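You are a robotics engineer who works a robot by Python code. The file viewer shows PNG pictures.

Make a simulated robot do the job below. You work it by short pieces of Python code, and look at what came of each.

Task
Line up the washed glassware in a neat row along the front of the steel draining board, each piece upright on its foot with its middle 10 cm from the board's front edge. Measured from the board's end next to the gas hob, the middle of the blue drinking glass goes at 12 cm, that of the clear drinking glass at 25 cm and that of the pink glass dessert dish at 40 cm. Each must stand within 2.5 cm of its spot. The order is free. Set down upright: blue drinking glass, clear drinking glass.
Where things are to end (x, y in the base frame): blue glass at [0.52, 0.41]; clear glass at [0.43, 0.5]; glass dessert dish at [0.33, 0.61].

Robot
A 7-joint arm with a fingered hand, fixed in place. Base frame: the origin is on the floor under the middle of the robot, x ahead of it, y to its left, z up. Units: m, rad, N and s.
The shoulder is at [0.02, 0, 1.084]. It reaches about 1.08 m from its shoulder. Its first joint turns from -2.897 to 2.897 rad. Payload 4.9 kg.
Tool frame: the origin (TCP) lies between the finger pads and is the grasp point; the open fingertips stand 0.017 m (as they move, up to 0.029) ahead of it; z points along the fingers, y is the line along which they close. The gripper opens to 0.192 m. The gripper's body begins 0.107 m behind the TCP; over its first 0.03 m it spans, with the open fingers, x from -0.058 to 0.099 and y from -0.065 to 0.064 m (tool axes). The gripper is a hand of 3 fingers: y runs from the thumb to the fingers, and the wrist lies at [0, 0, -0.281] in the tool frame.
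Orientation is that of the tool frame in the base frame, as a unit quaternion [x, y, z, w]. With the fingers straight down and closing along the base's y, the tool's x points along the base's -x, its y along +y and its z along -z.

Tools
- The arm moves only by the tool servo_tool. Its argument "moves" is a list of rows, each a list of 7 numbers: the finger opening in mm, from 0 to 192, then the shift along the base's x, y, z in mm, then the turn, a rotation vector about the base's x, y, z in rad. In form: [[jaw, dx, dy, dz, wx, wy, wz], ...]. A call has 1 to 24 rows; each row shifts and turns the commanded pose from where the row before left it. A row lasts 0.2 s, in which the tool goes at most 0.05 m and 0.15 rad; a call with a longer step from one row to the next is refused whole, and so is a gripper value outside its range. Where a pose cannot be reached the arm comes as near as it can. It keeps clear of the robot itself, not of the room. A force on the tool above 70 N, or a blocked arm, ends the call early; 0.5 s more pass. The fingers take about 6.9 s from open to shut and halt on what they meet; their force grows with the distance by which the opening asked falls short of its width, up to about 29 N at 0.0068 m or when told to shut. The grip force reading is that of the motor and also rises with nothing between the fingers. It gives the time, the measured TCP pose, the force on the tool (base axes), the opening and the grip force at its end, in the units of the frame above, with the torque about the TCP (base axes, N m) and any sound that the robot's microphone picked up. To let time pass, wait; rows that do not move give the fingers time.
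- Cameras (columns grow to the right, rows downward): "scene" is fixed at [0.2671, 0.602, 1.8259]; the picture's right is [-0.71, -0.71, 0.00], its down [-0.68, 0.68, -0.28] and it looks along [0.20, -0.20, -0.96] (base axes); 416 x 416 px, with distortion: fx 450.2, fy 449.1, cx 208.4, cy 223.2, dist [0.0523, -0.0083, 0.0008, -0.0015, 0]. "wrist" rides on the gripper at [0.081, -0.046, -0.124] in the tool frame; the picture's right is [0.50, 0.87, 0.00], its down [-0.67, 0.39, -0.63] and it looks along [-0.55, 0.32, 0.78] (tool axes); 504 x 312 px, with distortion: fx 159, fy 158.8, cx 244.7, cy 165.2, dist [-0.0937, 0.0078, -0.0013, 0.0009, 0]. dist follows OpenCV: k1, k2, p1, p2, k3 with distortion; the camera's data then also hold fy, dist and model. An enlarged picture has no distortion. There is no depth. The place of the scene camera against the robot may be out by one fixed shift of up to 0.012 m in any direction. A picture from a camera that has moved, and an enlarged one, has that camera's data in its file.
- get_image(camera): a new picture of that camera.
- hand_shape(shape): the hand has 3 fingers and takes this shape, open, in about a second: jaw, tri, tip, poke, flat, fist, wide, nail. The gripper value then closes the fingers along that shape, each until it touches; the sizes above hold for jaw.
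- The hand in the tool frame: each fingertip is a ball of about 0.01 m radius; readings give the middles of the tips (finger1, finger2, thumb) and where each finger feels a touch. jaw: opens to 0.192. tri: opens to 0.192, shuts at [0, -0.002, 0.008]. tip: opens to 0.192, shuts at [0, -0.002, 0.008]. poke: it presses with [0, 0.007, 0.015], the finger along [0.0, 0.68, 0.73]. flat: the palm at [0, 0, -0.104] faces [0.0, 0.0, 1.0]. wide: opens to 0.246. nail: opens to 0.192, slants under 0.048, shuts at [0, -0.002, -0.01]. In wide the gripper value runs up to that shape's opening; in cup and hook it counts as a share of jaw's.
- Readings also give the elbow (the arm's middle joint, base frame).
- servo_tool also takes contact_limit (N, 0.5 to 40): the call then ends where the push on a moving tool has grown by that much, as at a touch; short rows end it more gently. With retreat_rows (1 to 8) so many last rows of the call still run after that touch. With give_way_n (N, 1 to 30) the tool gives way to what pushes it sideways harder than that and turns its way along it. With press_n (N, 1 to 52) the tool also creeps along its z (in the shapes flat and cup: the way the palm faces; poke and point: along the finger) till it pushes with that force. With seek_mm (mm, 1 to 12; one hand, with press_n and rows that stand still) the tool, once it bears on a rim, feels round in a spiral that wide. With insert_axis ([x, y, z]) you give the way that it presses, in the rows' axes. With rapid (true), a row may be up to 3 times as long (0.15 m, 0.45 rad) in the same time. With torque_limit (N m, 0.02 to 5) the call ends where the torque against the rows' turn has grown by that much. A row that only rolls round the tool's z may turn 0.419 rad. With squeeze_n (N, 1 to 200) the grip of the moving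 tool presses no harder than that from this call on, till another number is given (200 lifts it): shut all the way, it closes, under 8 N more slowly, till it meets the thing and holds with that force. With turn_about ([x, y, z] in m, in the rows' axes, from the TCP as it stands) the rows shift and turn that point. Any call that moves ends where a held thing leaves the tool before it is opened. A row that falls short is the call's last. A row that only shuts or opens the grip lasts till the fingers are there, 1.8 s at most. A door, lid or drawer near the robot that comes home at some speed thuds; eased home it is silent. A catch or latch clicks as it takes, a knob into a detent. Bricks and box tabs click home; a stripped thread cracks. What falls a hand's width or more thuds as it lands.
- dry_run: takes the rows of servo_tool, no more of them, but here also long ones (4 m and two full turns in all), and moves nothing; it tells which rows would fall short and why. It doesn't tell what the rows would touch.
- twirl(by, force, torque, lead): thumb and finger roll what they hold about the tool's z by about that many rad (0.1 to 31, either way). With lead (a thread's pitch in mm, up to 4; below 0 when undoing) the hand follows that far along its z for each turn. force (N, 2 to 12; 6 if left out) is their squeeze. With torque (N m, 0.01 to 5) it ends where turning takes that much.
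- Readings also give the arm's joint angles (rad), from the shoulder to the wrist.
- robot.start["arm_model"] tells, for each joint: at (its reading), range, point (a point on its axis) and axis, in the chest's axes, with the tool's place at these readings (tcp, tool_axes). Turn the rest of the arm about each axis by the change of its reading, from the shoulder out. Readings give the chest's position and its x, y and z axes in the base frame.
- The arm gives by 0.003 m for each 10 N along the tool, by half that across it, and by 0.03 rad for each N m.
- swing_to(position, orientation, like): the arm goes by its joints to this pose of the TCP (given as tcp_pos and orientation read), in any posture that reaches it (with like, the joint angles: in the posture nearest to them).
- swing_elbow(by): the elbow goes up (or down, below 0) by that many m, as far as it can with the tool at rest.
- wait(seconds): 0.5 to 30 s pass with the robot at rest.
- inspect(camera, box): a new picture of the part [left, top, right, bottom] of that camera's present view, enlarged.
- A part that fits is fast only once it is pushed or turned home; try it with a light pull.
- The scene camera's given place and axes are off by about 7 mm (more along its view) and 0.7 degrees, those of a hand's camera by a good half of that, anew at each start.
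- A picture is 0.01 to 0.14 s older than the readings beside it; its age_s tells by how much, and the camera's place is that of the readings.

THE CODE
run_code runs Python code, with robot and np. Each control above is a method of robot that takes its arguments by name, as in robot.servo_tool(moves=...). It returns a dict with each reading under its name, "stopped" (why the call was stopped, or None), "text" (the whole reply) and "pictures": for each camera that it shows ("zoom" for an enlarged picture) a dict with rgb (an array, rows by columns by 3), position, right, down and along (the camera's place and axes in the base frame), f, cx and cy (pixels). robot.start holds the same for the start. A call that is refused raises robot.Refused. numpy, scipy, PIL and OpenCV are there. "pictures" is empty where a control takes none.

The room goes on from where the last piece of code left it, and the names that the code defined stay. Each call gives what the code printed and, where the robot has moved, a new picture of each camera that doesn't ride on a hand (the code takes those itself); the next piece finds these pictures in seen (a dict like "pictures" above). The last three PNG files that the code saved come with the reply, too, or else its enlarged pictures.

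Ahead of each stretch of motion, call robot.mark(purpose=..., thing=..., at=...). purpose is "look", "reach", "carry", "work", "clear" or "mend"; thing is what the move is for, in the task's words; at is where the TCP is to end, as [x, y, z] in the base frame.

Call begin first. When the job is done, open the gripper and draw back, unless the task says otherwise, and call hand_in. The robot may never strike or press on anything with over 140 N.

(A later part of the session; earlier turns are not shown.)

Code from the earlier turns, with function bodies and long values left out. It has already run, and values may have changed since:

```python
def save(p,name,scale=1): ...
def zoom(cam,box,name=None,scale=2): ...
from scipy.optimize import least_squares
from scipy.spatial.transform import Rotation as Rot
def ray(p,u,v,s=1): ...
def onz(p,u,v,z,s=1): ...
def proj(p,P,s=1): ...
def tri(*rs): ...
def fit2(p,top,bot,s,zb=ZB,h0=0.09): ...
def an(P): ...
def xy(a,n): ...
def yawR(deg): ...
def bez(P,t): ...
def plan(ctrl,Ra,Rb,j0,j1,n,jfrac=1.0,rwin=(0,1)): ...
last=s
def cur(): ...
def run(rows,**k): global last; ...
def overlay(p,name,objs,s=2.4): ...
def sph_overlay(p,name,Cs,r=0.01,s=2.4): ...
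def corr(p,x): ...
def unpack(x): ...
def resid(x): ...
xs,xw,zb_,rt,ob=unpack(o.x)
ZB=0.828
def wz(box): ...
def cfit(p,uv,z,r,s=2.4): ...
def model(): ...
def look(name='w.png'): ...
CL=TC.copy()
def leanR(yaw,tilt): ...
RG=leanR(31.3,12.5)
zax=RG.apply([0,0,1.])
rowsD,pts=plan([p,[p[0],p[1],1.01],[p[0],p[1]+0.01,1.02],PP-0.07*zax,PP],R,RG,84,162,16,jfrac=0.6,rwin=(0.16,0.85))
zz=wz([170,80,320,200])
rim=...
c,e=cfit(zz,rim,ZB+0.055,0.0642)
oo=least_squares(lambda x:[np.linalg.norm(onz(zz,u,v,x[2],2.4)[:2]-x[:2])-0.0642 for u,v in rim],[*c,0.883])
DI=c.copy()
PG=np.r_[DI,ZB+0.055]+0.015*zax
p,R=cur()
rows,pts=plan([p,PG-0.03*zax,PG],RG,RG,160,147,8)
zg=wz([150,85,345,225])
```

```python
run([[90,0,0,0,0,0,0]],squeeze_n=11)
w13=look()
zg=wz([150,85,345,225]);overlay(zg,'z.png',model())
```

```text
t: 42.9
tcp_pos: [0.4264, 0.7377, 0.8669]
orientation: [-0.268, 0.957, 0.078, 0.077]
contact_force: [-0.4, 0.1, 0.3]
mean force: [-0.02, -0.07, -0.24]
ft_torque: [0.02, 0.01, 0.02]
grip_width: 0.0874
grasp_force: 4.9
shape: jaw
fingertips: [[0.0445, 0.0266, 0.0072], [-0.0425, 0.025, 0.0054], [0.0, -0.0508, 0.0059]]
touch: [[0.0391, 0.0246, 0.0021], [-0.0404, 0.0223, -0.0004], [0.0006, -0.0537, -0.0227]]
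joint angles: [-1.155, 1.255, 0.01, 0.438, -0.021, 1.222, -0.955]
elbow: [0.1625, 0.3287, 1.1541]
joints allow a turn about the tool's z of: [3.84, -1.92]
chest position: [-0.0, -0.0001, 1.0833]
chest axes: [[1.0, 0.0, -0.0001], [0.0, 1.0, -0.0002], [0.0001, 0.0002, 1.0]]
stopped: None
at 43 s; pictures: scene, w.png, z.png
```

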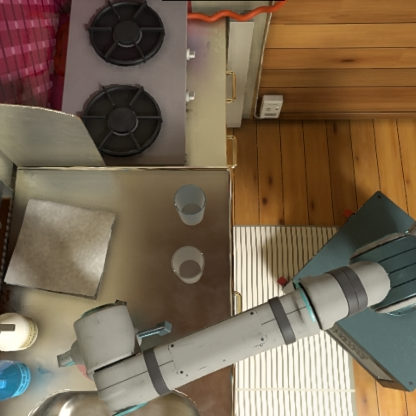

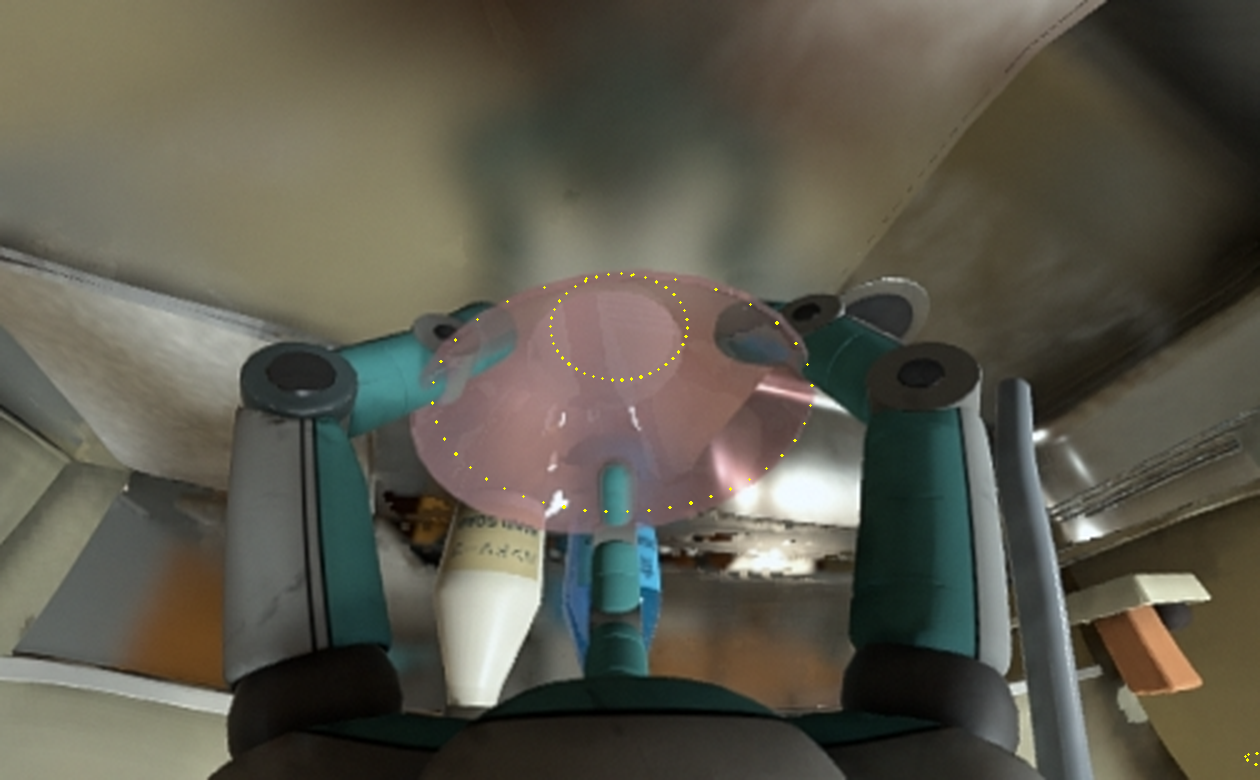

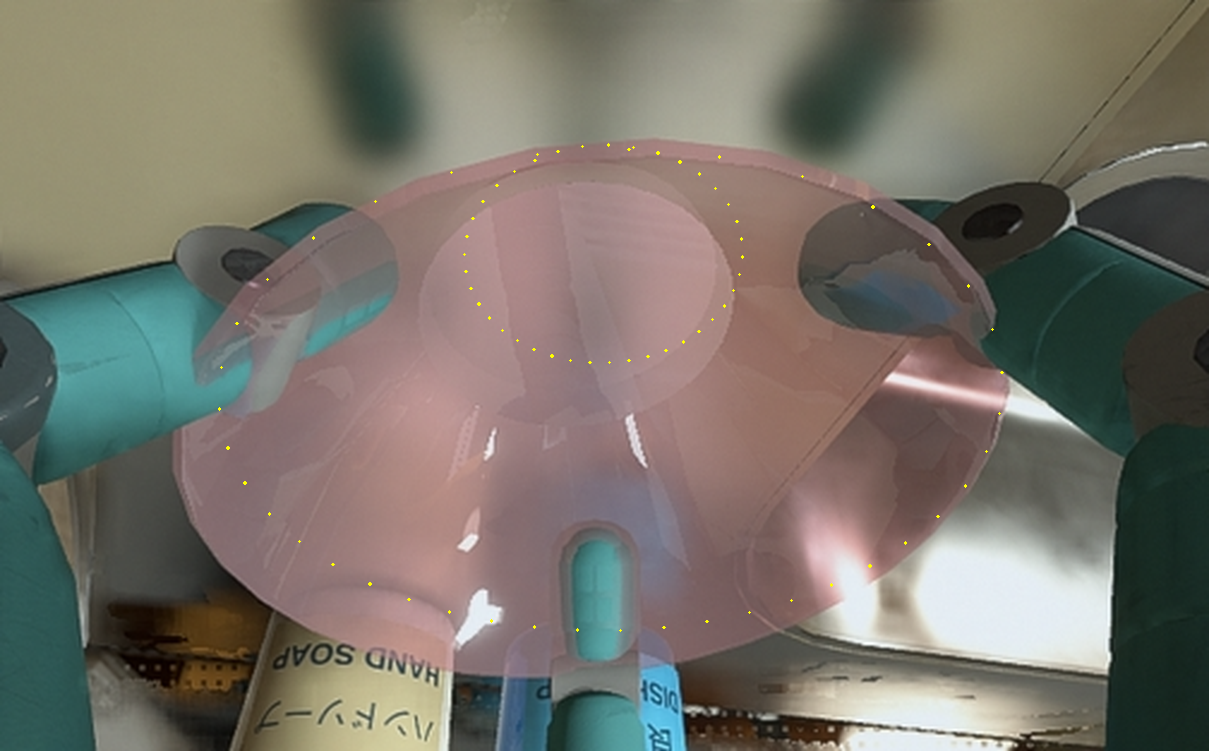

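```python
def circ3(p,uv,r,C,s=2.4,uvf=None,rf=0.03,hf=0.049):
    def f(x):
        n=np.array([x[3],x[4],1.]);n/=np.linalg.norm(n);out=[]
        for u,v in uv:
            o_,d_=ray(p,u,v,s);X=o_+d_*((x[:3]-o_)@n)/(d_@n);out.append(np.linalg.norm(X-x[:3])-r)
        for u,v in (uvf or []):
            c_=x[:3]-hf*n;o_,d_=ray(p,u,v,s);X=o_+d_*((c_-o_)@n)/(d_@n);out.append(np.linalg.norm(X-c_)-rf)
        return out
    oo=least_squares(f,[*C,0,0],x_scale=[.01,.01,.01,.1,.1]);n=np.array([oo.x[3],oo.x[4],1.]);n/=np.linalg.norm(n)
    return oo.x[:3],n,np.degrees(np.arccos(n[2])),np.abs(oo.fun).max()
print('before',circ3(zz,rim,0.0642,[*DI,0.883]))
rim2=[(650,138),(540,148),(430,178),(330,228),(240,305),(180,400),(174,470),(215,565),(330,648),(480,677),(690,660),(830,600),(940,517),(1007,390),(965,268),(875,190),(770,150)]
Cr,nr,tl,e=circ3(zg,rim2,0.0642,[*DI,0.883]);print('now',Cr,nr,tl,e,'foot',Cr-0.055*nr)
p,R=cur()
for t_ in last['touch']:
    X=p+R.apply(t_)-Cr;print('touch depth',-X@nr,'radius',np.linalg.norm(X-(X@nr)*nr))
print(robot.wait(seconds=0.5)['text'])
zs=zoom('scene',[40,300,180,410],'zs.png',2.4)
zg2=wz([150,85,345,225]);save(zg2,'z.png',2.4)
```

```text
before (array([0.4262, 0.7374, 0.8818]), array([ 0.0117, -0.0153,  0.9998]), np.float64(1.1052660592416246), np.float64(0.0004144445743507613))
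now [0.4242 0.7328 0.892 ] [-0.1342  0.0067  0.9909] 7.724721146027368 0.0008492678700172673 foot [0.4316 0.7324 0.8375]
touch depth 0.025687256422734367 radius 0.04785829199696781
touch depth 0.017495298833493468 radius 0.049386694621344374
touch depth 0.012745492949533723 radius 0.05196977380534832
t: 43.4
tcp_pos: [0.4264, 0.7377, 0.8671]
orientation: [-0.268, 0.957, 0.078, 0.077]
contact_force: [-0.5, -0.1, 0.0]
mean force: [0.04, -0.09, -0.33]
ft_torque: [0.0, -0.03, 0.01]
grip_width: 0.0871
grasp_force: 1.8
shape: jaw
fingertips: [[0.0466, 0.0267, 0.008], [-0.0443, 0.0268, 0.0072], [-0.0005, -0.0534, 0.008]]
touch: [[0.0385, 0.0247, 0.004], [-0.041, 0.0242, -0.0024], [0.0015, -0.0528, -0.021]]
joint angles: [-1.155, 1.253, 0.01, 0.44, -0.021, 1.222, -0.955]
elbow: [0.1625, 0.3287, 1.1541]
chest position: [-0.0, -0.0001, 1.0833]
chest axes: [[1.0, 0.0, -0.0001], [0.0, 1.0, -0.0002], [0.0001, 0.0002, 1.0]]
at 43 s; pictures: scene, zs.png, z.png
```

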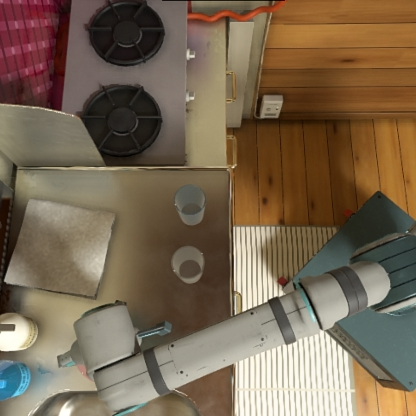

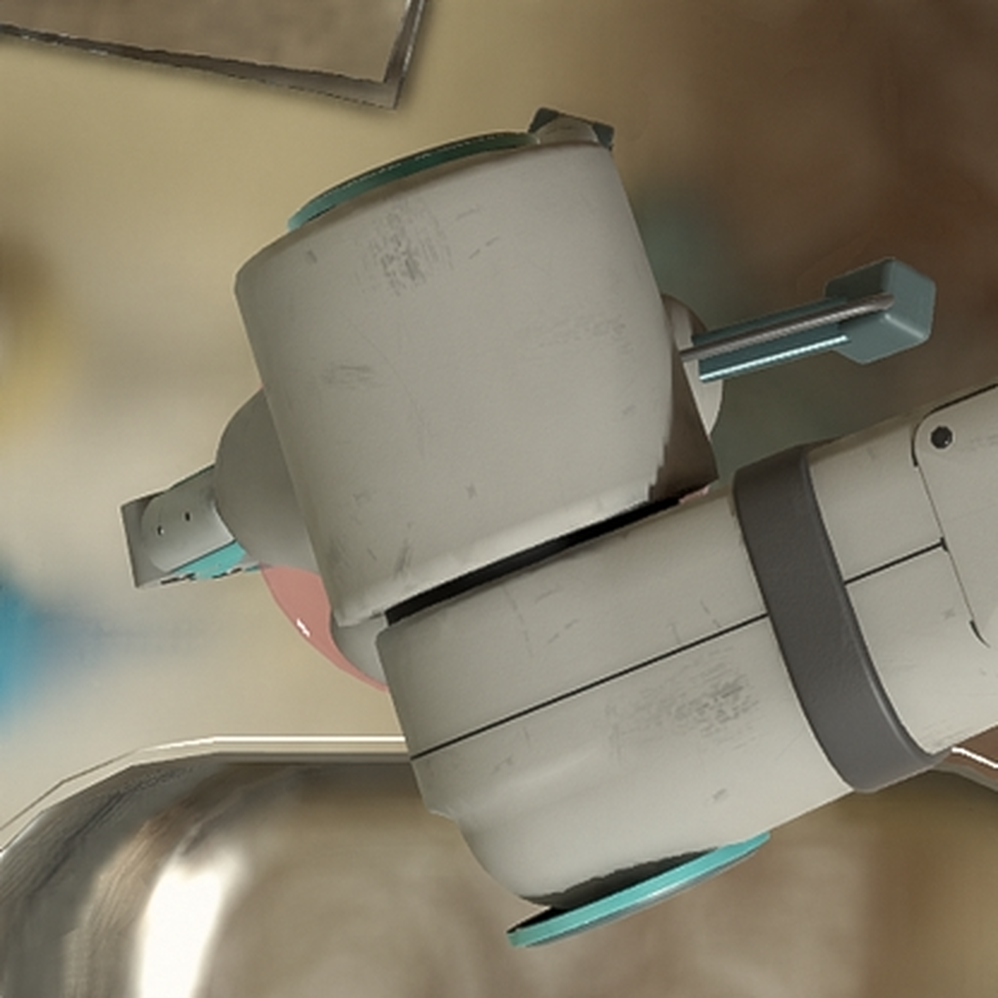

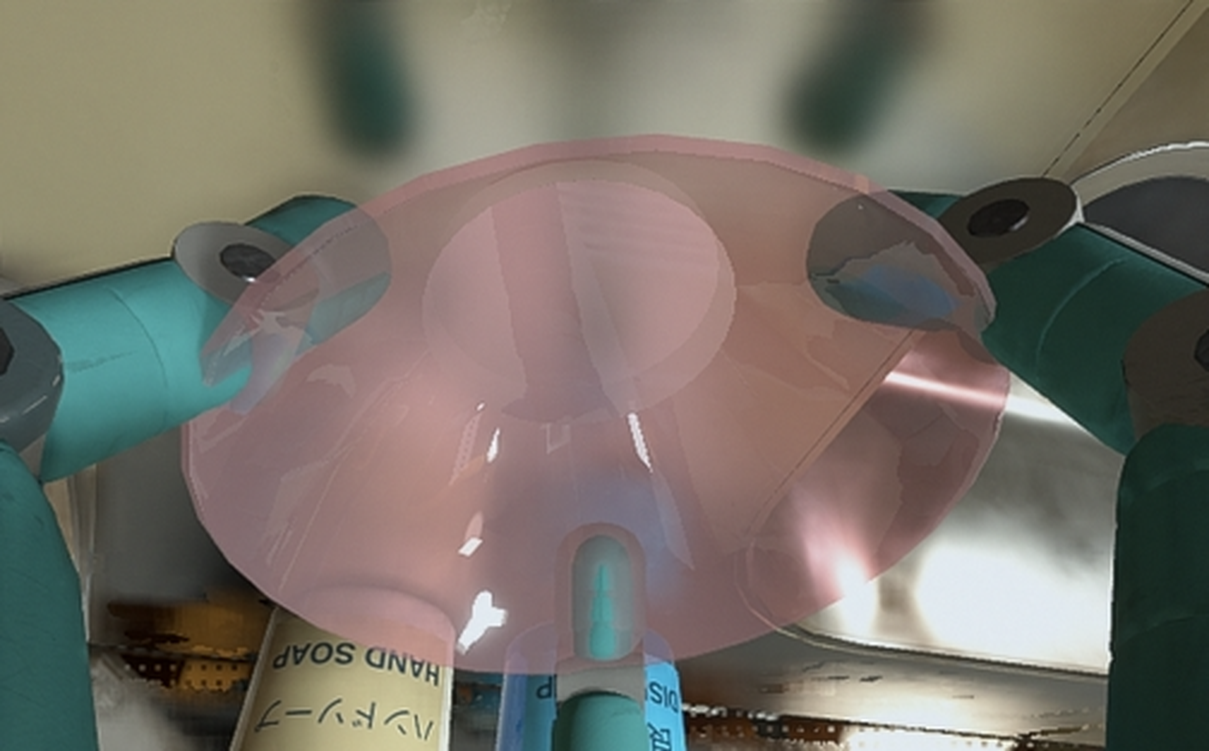

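```python
robot.mark(purpose='carry',thing='pink glass dessert dish',at=[0.327,0.61,0.862])
run([[83,0,0,0,0,0,0],[83,0,0,2,0,0,0],[83,-0.5,-1,5,0,0,0],[83,-2,-3,7,0,0,0],[83,-3,-4,5,0,0,0],[83,-2,-3,2,0,0,0]],squeeze_n=8)
zg=wz([150,85,345,235]);save(zg,'z.png',2.4)
```

```text
t: 45.1
tcp_pos: [0.4189, 0.7288, 0.889]
orientation: [-0.268, 0.957, 0.078, 0.077]
contact_force: [-0.4, -0.5, -1.9]
ft_torque: [-0.02, -0.01, 0.02]
grip_width: 0.0855
grasp_force: 7.8
shape: jaw
fingertips: [[0.0448, 0.0263, 0.0074], [-0.0425, 0.0261, 0.007], [0.0006, -0.0514, 0.0065]]
touch: [[0.0388, 0.0249, 0.0032], [-0.0404, 0.0226, 0.0006], [0.0014, -0.0533, -0.0202]]
joint angles: [-1.159, 1.108, 0.077, 0.557, -0.023, 1.182, -0.951]
elbow: [0.1571, 0.3148, 1.1957]
joints allow a turn about the tool's z of: [3.84, -1.92]
chest position: [-0.0, -0.0001, 1.0833]
chest axes: [[1.0, 0.0, -0.0001], [0.0, 1.0, -0.0002], [0.0001, 0.0002, 1.0]]
stopped: None
at 45 s; pictures: scene, z.png
```

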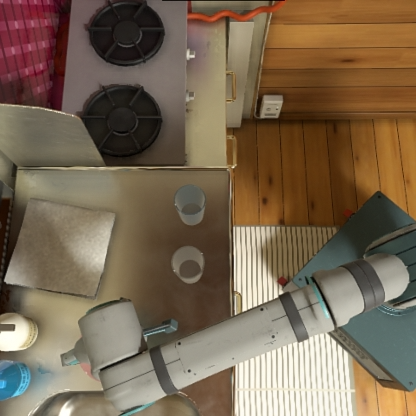

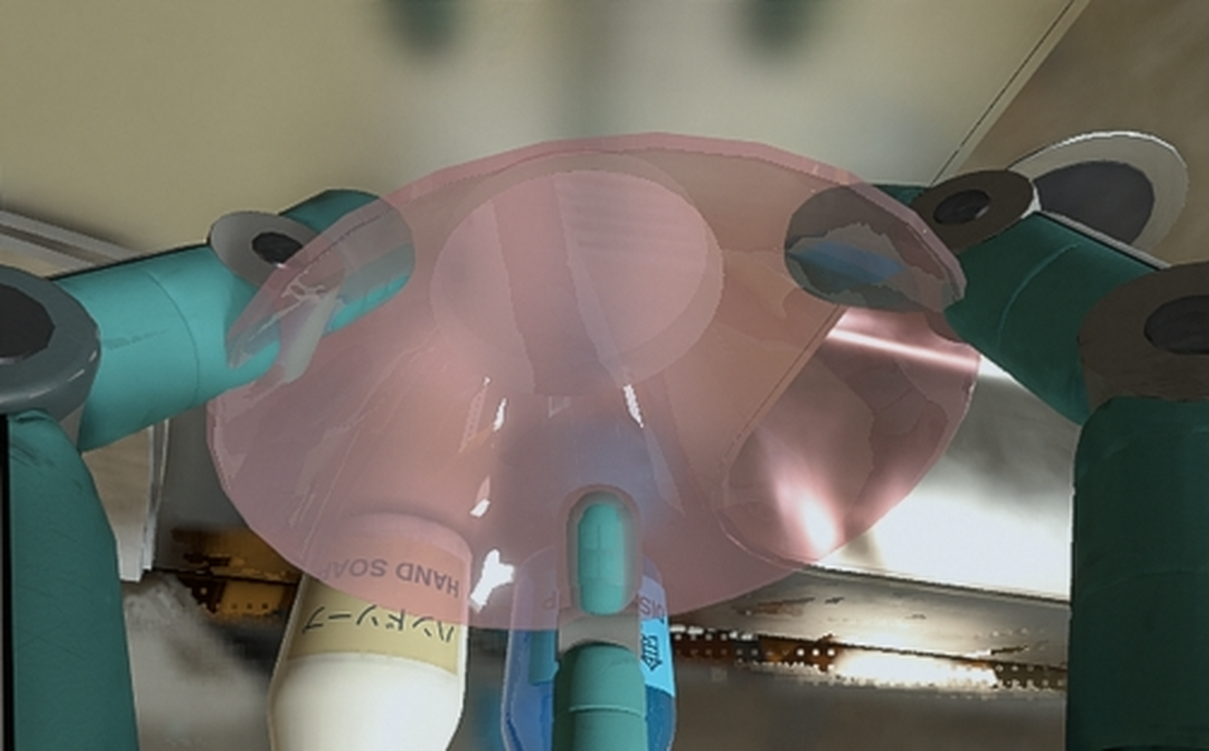

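```python
rim3=[(655,132),(545,139),(440,168),(345,218),(262,295),(211,388),(207,440),(245,528),(355,605),(490,630),(690,611),(820,555),(920,478),(980,362),(945,255),(862,180),(765,143)]
p,R=cur()
Cr,nr,tl,e=circ3(zg,rim3,0.0642,p+[0,0,0.02]);print(Cr,nr,tl,e)
foot_t=R.inv().apply(Cr-0.054*nr-p);n_t=R.inv().apply(nr);print(foot_t,n_t)
v=np.cross(nr,[0,0,1.]);Rl=Rot.from_rotvec(v/np.linalg.norm(v)*np.arccos(nr[2]))
RP=Rot.from_euler('z',-30,degrees=True)*Rl*R
TD=np.array([0.327,0.610])
PD=np.r_[TD,ZB]-RP.apply(foot_t);print(PD,RP.apply([0,0,1.]))
for op in (0.086,0.15):
    rr_=op/2+0.01
    X=PD+RP.apply([[rr_*0.866,rr_/2,0.008],[-rr_*0.866,rr_/2,0.008],[0,-rr_,0.008],[-0.082,0.047,-0.058],[0,-0.095,-0.058]]);print(np.c_[X,np.linalg.norm(X[:,:2]-CL,axis=1)])
PE=PD+[0,0,0.011]
rowsE,pts=plan([p,p+[-0.03,-0.04,0.012],PE+[0,0,0.045],PE],R,RP,83,83,14,rwin=(0,0.9))
print(pts);print(robot.dry_run(moves=rowsE)['text'])
```

```text
[0.4179 0.7233 0.9144] [-0.1399  0.011   0.9901] 8.067844701070102 0.0007287626912445833
[ 0.0028 -0.0117  0.0269] [-0.0747  0.1897 -0.979 ]
[0.3276 0.6163 0.8568] [ 0.0731  0.1904 -0.979 ]
[[0.2821 0.6438 0.8506 0.2035]
 [0.3736 0.6439 0.8574 0.1514]
 [0.329  0.5658 0.8389 0.1181]
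 [0.4044 0.6515 0.9286 0.1505]
 [0.3249 0.512  0.8955 0.1045]]
[[0.2542 0.6595 0.8515 0.2346]
 [0.401  0.6597 0.8625 0.1591]
 [0.3295 0.5344 0.8328 0.1043]
 [0.4044 0.6515 0.9286 0.1505]
 [0.3249 0.512  0.8955 0.1045]]
[[0.4189 0.7288 0.889 ]
 [0.4172 0.7266 0.8897]
 [0.4124 0.7202 0.8914]
 [0.4051 0.7108 0.8938]
 [0.3963 0.6998 0.8961]
 [0.3874 0.6886 0.898 ]
 [0.3783 0.6774 0.8993]
 [0.3692 0.6663 0.8999]
 [0.36   0.6551 0.8996]
 [0.3509 0.6441 0.8981]
 [0.3419 0.6333 0.8946]
 [0.3339 0.6237 0.888 ]
 [0.329  0.618  0.8785]
 [0.3277 0.6164 0.8707]
 [0.3276 0.6163 0.8678]]
every row is in reach
fingertips at the last pose, as now bent (base frame): [[0.283, 0.642, 0.861], [0.371, 0.642, 0.869], [0.329, 0.567, 0.851]]
at 45 s; pictures: scene
```

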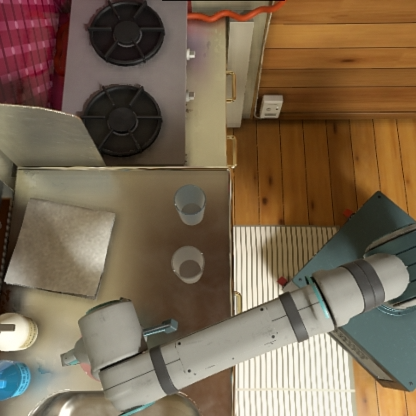

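```python
Rl=Rot.from_rotvec(v/np.linalg.norm(v)*np.arccos(nr[2])*0.5)
RP=Rot.from_euler('z',-30,degrees=True)*Rl*R
PD=np.r_[TD,ZB+0.002]-RP.apply(foot_t);print(PD,RP.apply([0,0,1.]))
for op in (0.086,0.11,0.15):
    rr_=op/2+0.01
    print(op,(PD+RP.apply([[rr_*0.866,rr_/2,0.008],[-rr_*0.866,rr_/2,0.008],[0,-rr_,0.008]]))[:,2])
PE=PD+[0,0,0.010]
rowsE,pts=plan([p,p+[-0.03,-0.04,0.012],PE+[0,0,0.04],PE],R,RP,83,83,14,rwin=(0,0.9))
robot.mark(purpose='carry',thing='pink glass dessert dish',at=[float(x) for x in PD])
run(rowsE)
DI=TD.copy();w14=look()
zg=wz([150,85,345,235]);save(zg,'z.png',2.4)
```

```text
[0.326  0.6175 0.8585] [ 0.13    0.1513 -0.9799]
0.086 [0.8485 0.8607 0.8428]
0.11 [0.8481 0.863  0.841 ]
0.15 [0.8473 0.8667 0.838 ]
t: 48.5
tcp_pos: [0.3267, 0.6169, 0.8685]
orientation: [-0.007, 0.995, 0.076, 0.064]
contact_force: [-0.5, 0.7, -1.0]
ft_torque: [0.04, 0.04, 0.01]
grip_width: 0.0848
grasp_force: 8.3
shape: jaw
fingertips: [[0.0448, 0.0259, 0.0068], [-0.0421, 0.0272, 0.007], [0.0006, -0.0514, 0.0065]]
touch: [[0.0387, 0.0257, 0.0042], [-0.0384, 0.0244, 0.0005], [0.001, -0.0522, -0.0205]]
joint angles: [-1.237, 0.478, 0.408, 1.243, -0.094, 0.826, -0.293]
elbow: [0.1008, 0.2359, 1.3244]
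joints allow a turn about the tool's z of: [3.142, -2.618]
chest position: [-0.0, -0.0002, 1.0833]
chest axes: [[1.0, 0.0, -0.0001], [0.0, 1.0, -0.0001], [0.0001, 0.0001, 1.0]]
stopped: None
at 48 s; pictures: scene, w.png, z.png
```

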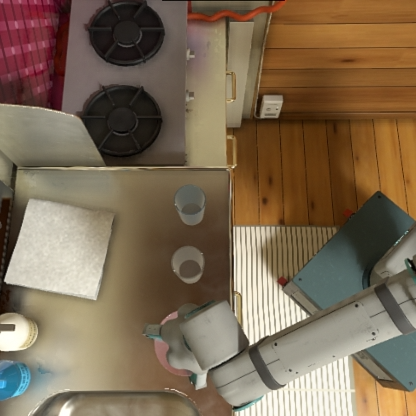

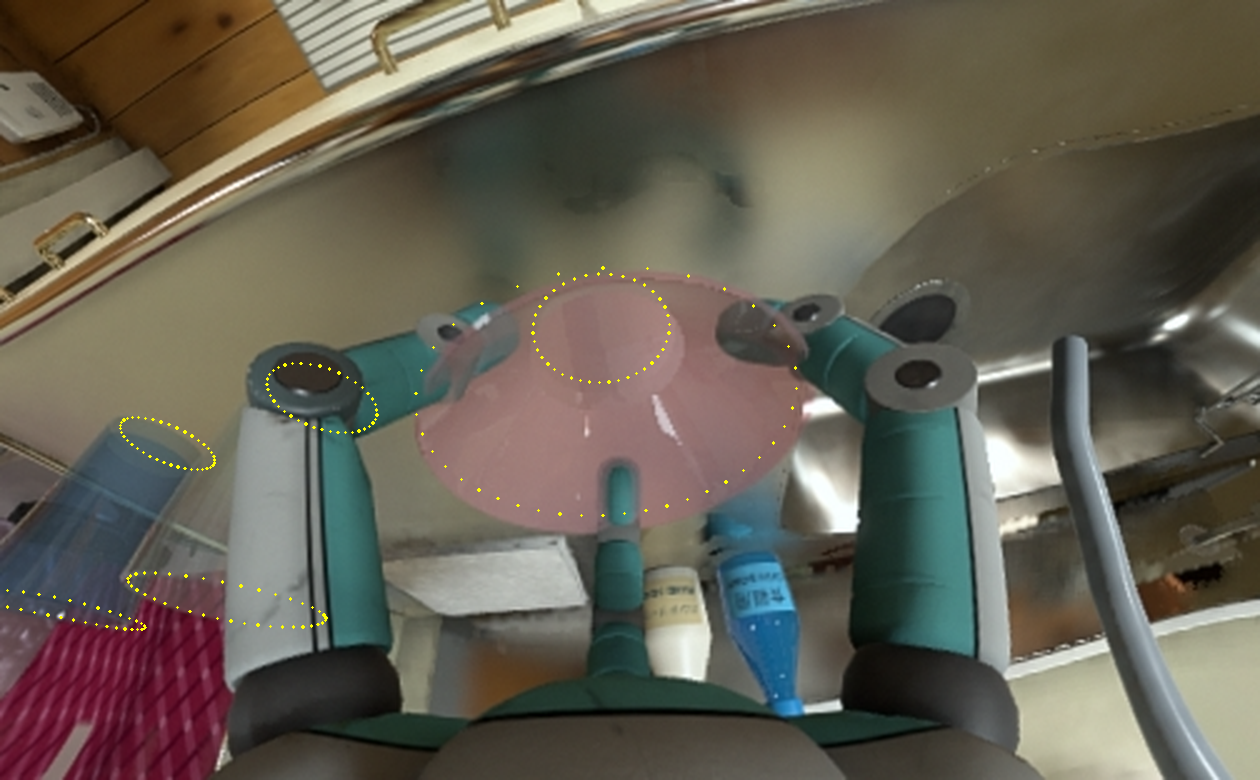

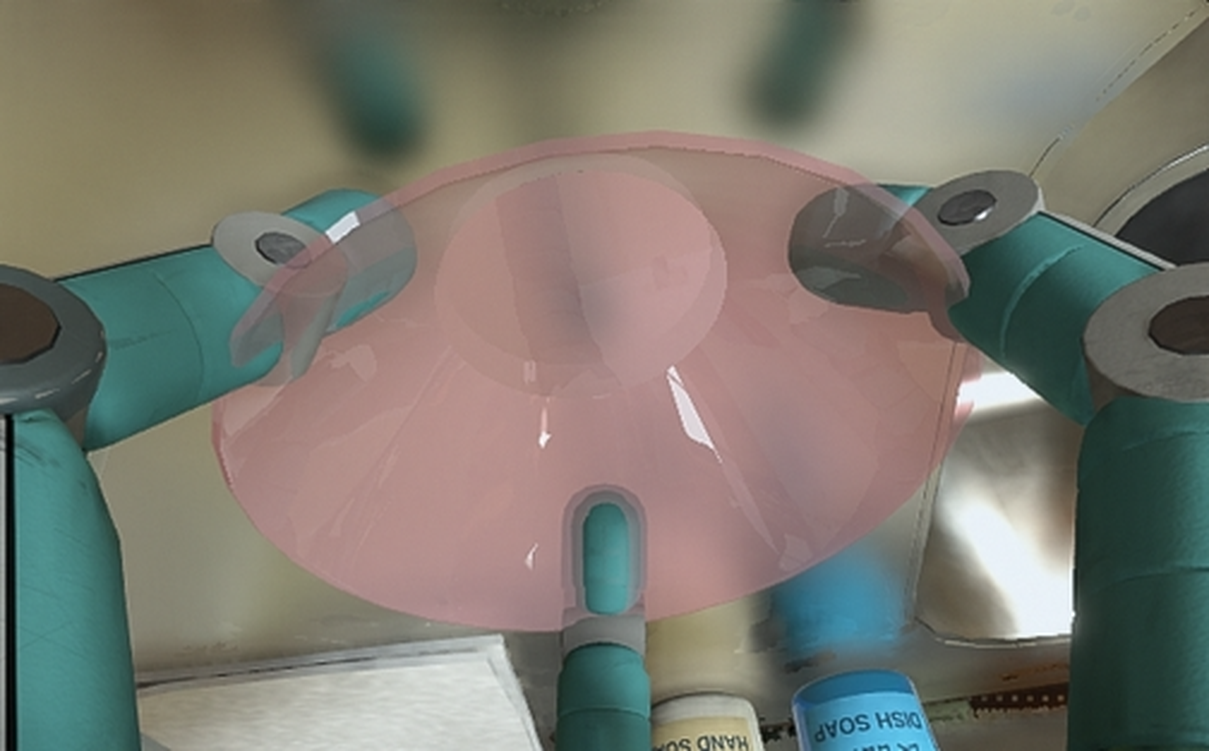

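```python
run([[83,0,0,dz,0,0,0] for dz in (-2.5,-2.5,-2,-1.5,-1,-1)],contact_limit=2.5)
w15=look()
```

```text
t: 50.2
tcp_pos: [0.3266, 0.6166, 0.8627]
orientation: [-0.007, 0.995, 0.078, 0.062]
contact_force: [0.1, 0.7, -1.8]
ft_torque: [0.0, 0.01, -0.01]
grip_width: 0.0841
grasp_force: 7.1
shape: jaw
fingertips: [[0.0435, 0.0269, 0.0069], [-0.0421, 0.0272, 0.007], [0.0, -0.0501, 0.0069]]
touch: [[0.0377, 0.0258, 0.0046], [-0.0393, 0.0237, 0.0001], [0.001, -0.0518, -0.0213]]
joint angles: [-1.236, 0.487, 0.412, 1.241, -0.093, 0.815, -0.293]
elbow: [0.1051, 0.2383, 1.3254]
joints allow a turn about the tool's z of: [3.142, -2.618]
chest position: [-0.0001, -0.0002, 1.0833]
chest axes: [[1.0, 0.0, 0.0], [0.0, 1.0, -0.0001], [0.0, 0.0001, 1.0]]
stopped in row 6: the force on the tool changed by as much as was asked; the commanded pose now lies on the row's line, as far along as the tool got
stopped: stopped in row 6: the force on the tool changed by as much as was asked; the commanded pose now lies on the row's line, as far along as the tool got
at 50 s; pictures: scene, w.png
```

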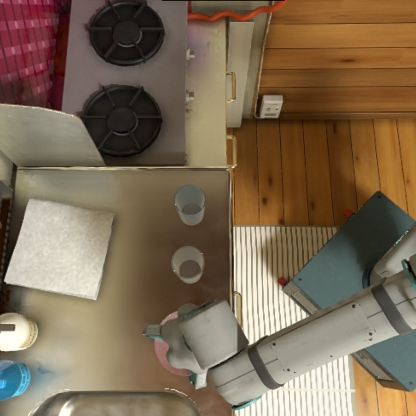

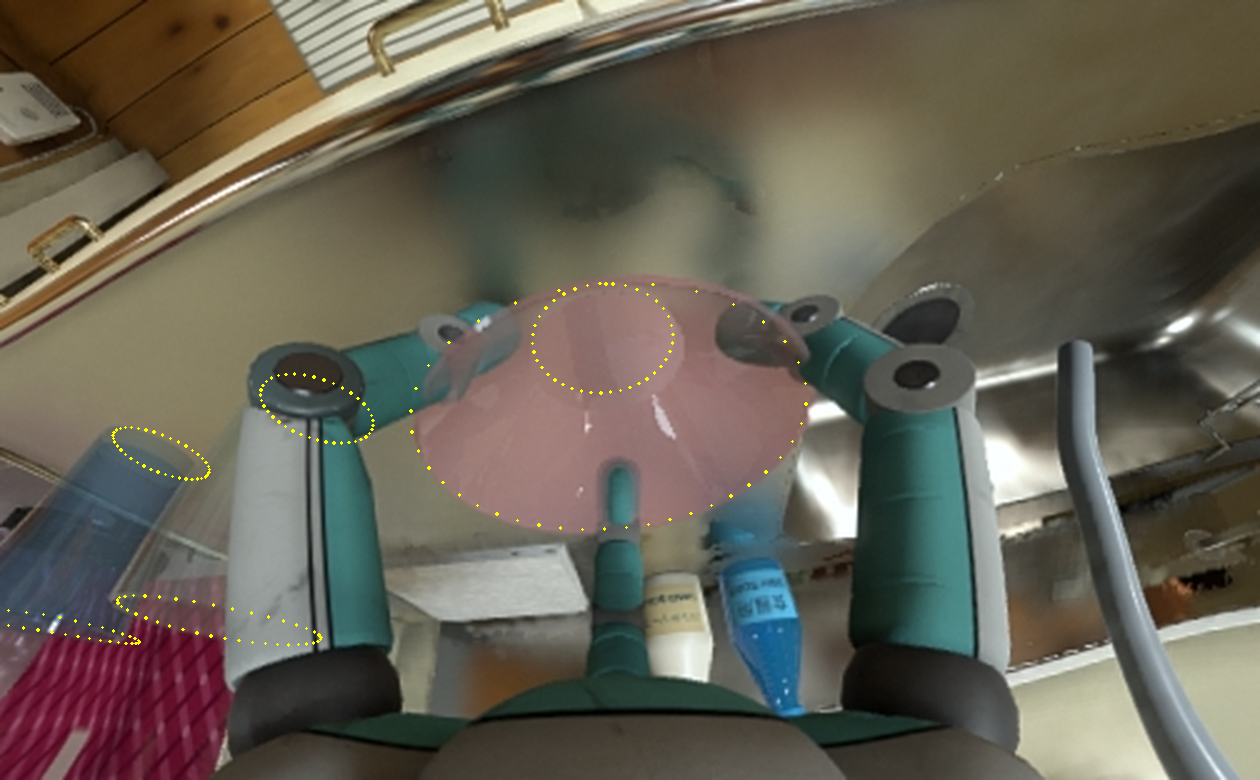

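```python
p,R=cur()
robot.mark(purpose='clear',thing='pink glass dessert dish',at=[float(x) for x in p])
run([[118,0,0,0,0,0,0],[154,0,0,0,0,0,0]])
w16=look()
zg=wz([150,85,345,235]);overlay(zg,'z.png',model())
```

```text
t: 52.5
tcp_pos: [0.3266, 0.6166, 0.863]
orientation: [-0.008, 0.995, 0.074, 0.064]
contact_force: [1.0, -0.7, 1.1]
mean force: [-0.14, 0.06, 0.28]
ft_torque: [-0.15, 0.0, 0.03]
grip_width: 0.1533
grasp_force: 0.1
shape: jaw
fingertips: [[0.0753, 0.0436, 0.0082], [-0.0745, 0.043, 0.0081], [0.0, -0.0879, 0.0069]]
touch: [-, -, [0.0055, -0.0951, 0.0163]]
joint angles: [-1.237, 0.49, 0.41, 1.237, -0.094, 0.822, -0.293]
elbow: [0.1011, 0.2349, 1.3242]
joints allow a turn about the tool's z of: [3.142, -2.618]
chest position: [-0.0001, -0.0002, 1.0833]
chest axes: [[1.0, 0.0, 0.0], [0.0, 1.0, -0.0001], [0.0, 0.0001, 1.0]]
stopped: None
at 53 s; pictures: scene, w.png, z.png
```

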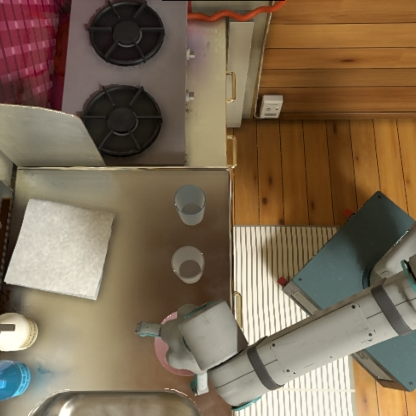

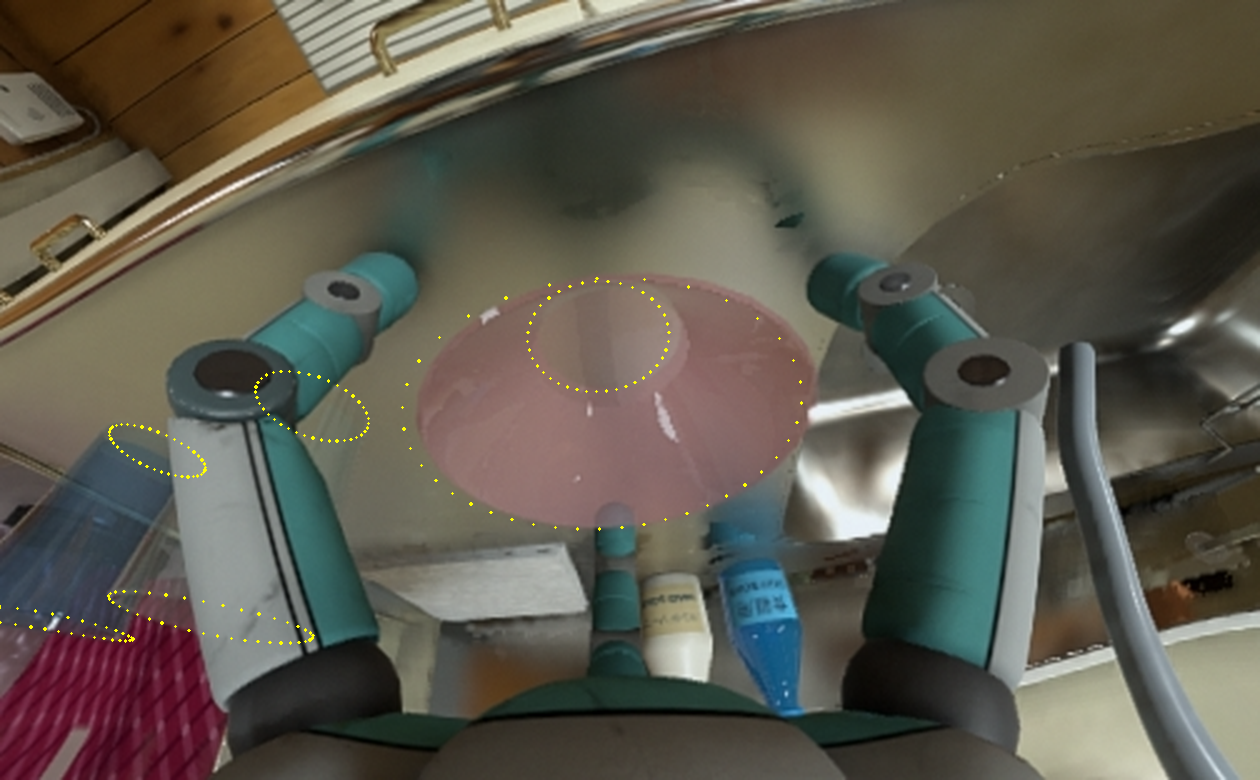

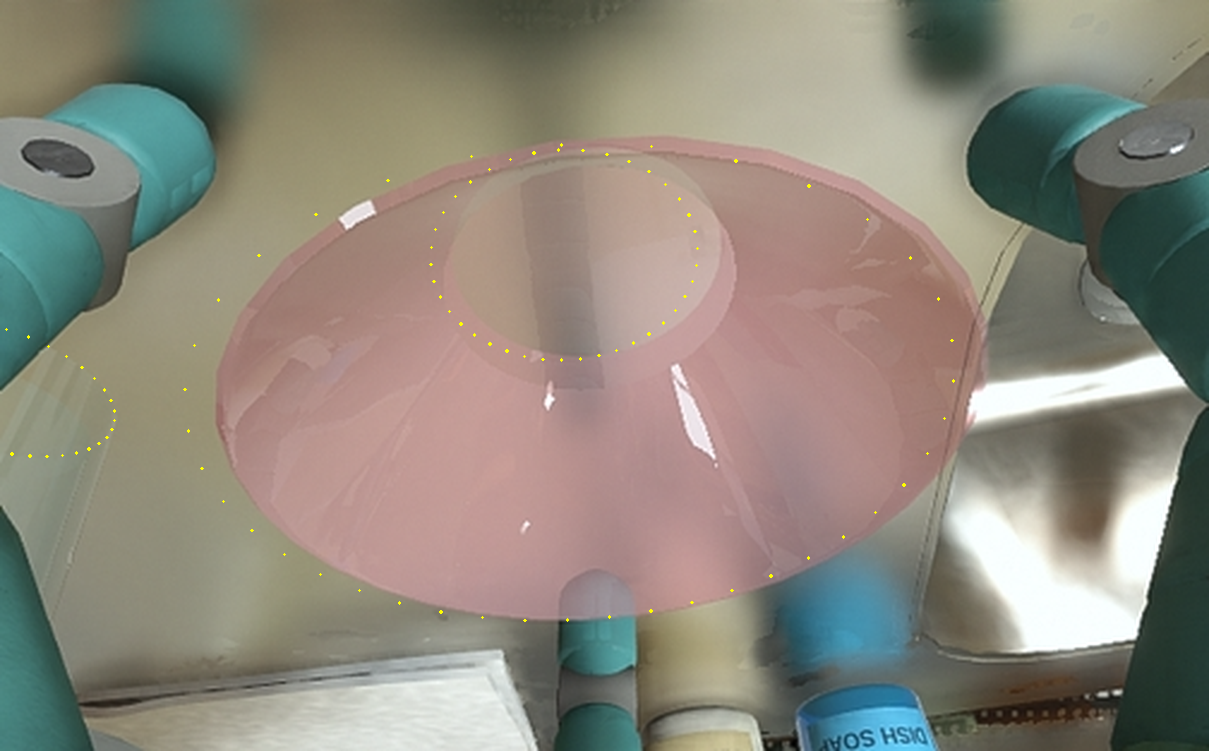

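```python
p,R=cur()
PF=np.array([0.25,0.41,1.07])
rows,pts=plan([p,p+[-0.004,-0.003,0.13],p+[-0.008,-0.01,0.2],PF],R,yawR(0),154,170,14,rwin=(0.15,1))
print(robot.dry_run(moves=rows)['text'])
robot.mark(purpose='clear',thing='pink glass dessert dish',at=[float(x) for x in PF])
run(rows)
BL,CL,DI=np.array([0.52,0.41]),np.array([0.43,0.5]),np.array([0.33,0.61])
fz1=corr(zoom('scene',[125,165,250,290]),xs);overlay(fz1,'f1.png',model())
fz2=corr(zoom('scene',[135,285,245,395]),xs);overlay(fz2,'f2.png',model())
wf=look()
```

```text
every row is in reach
fingertips at the last pose, as now bent (base frame): [[0.174, 0.453, 1.06], [0.324, 0.453, 1.06], [0.249, 0.322, 1.06]]
t: 56.0
tcp_pos: [0.2479, 0.41, 1.0675]
orientation: [0.001, 1.0, 0.004, -0.001]
contact_force: [-0.2, -0.5, -0.3]
ft_torque: [-0.03, 0.0, 0.0]
grip_width: 0.1693
grasp_force: 0.0
shape: jaw
fingertips: [[0.0822, 0.0464, 0.008], [-0.0817, 0.0481, 0.008], [0.0005, -0.0953, 0.0067]]
joint angles: [-1.206, -0.14, 0.333, 1.669, 0.005, 1.274, -0.367]
elbow: [0.0381, 0.0424, 1.4318]
joints allow a turn about the tool's z of: [3.316, -2.618]
chest position: [-0.0001, -0.0002, 1.0833]
chest axes: [[1.0, 0.0, 0.0], [0.0, 1.0, -0.0001], [0.0, 0.0001, 1.0]]
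stopped: None
at 56 s; pictures: scene, f1.png, f2.png, w.png
```

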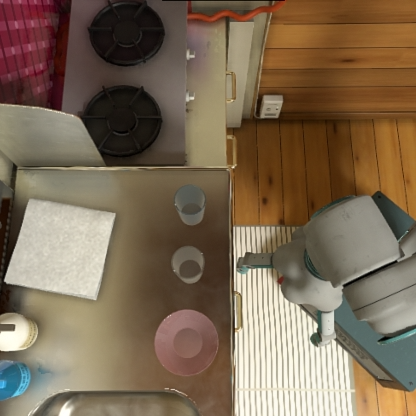

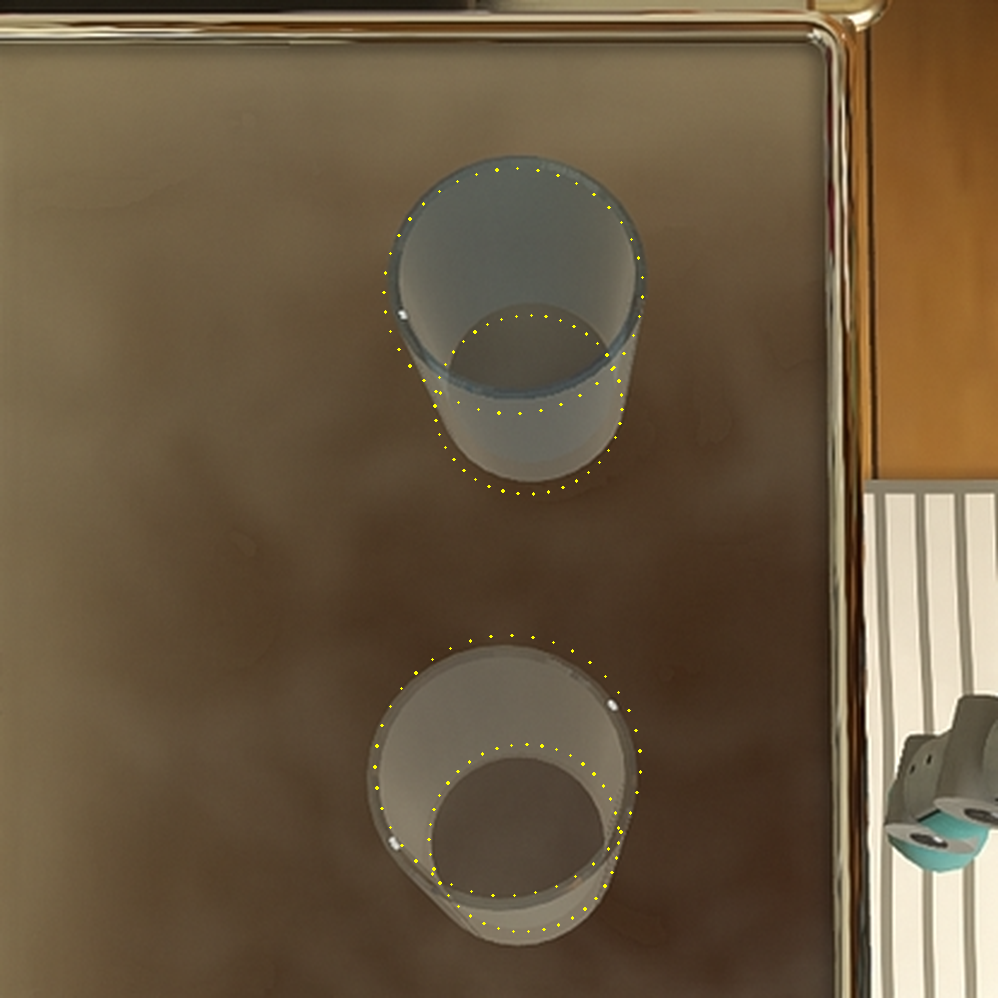

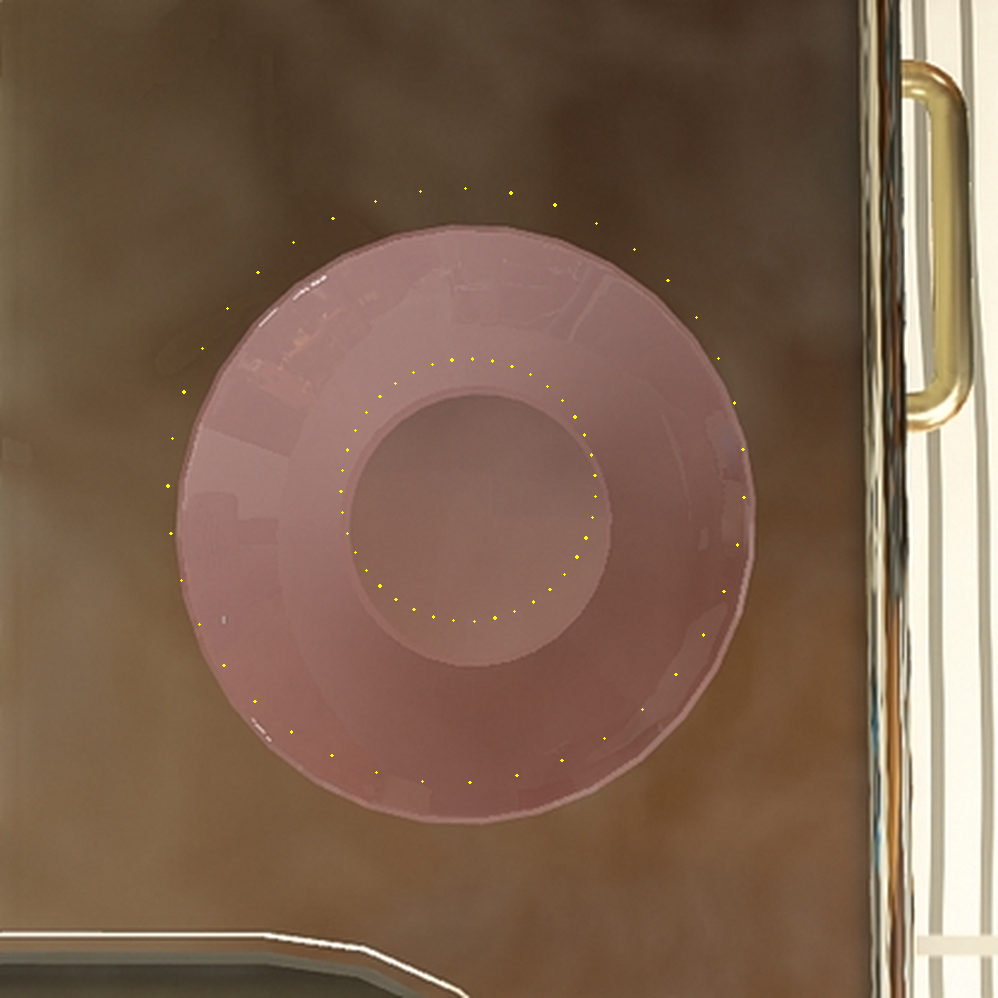

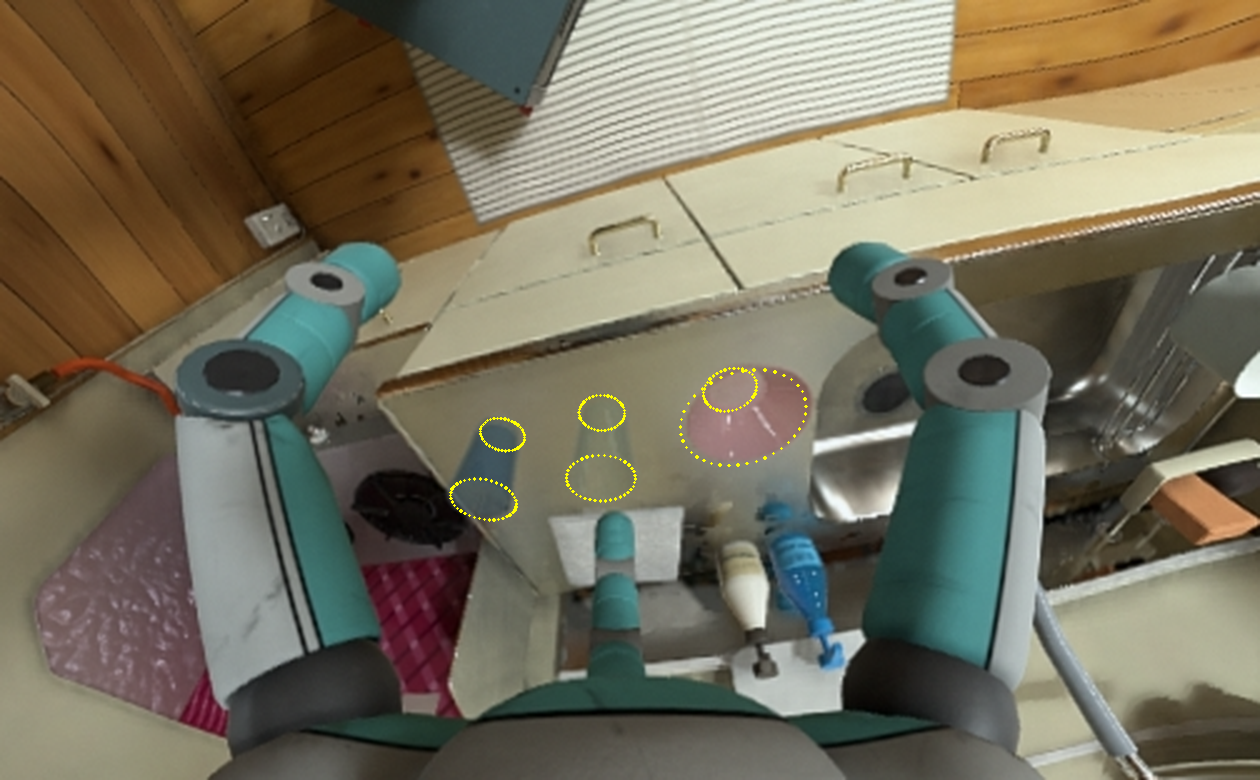

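```python
b_=cfit(fz1,[(518,155),(390,280),(515,400),(646,275)],ZB+0.1007,0.0341)[0]
c_=cfit(fz1,[(505,645),(367,778),(500,911),(637,778)],ZB+0.1012,0.0336)[0]
d_=cfit(fz2,[(475,224),(176,525),(465,824),(756,520)],ZB+0.055,0.0642)[0]
k0=onz(fz1,856,12,ZB+0.003,2.4)[:2];k1=onz(fz2,914,950,ZB+0.003,2.4)[:2]
a_=(k1-k0)/np.linalg.norm(k1-k0);n_=np.array([a_[1],-a_[0]])
for nm,q,t in (('blue',b_,BL),('clear',c_,CL),('dish',d_,DI)): print(nm,q,'off',round(np.linalg.norm(q-t),4),'from end',round((q-k0)@a_,3),'from front',round((q-k0)@n_,3))
```

```text
blue [0.5219 0.4065] off 0.004 from end 0.118 from front 0.096
clear [0.4288 0.5032] off 0.0034 from end 0.252 from front 0.098
dish [0.3226 0.6142] off 0.0085 from end 0.406 from front 0.101
at 56 s; pictures: none, as the robot has not moved
```

Request:
hand_in()

```text
Handed in.
```

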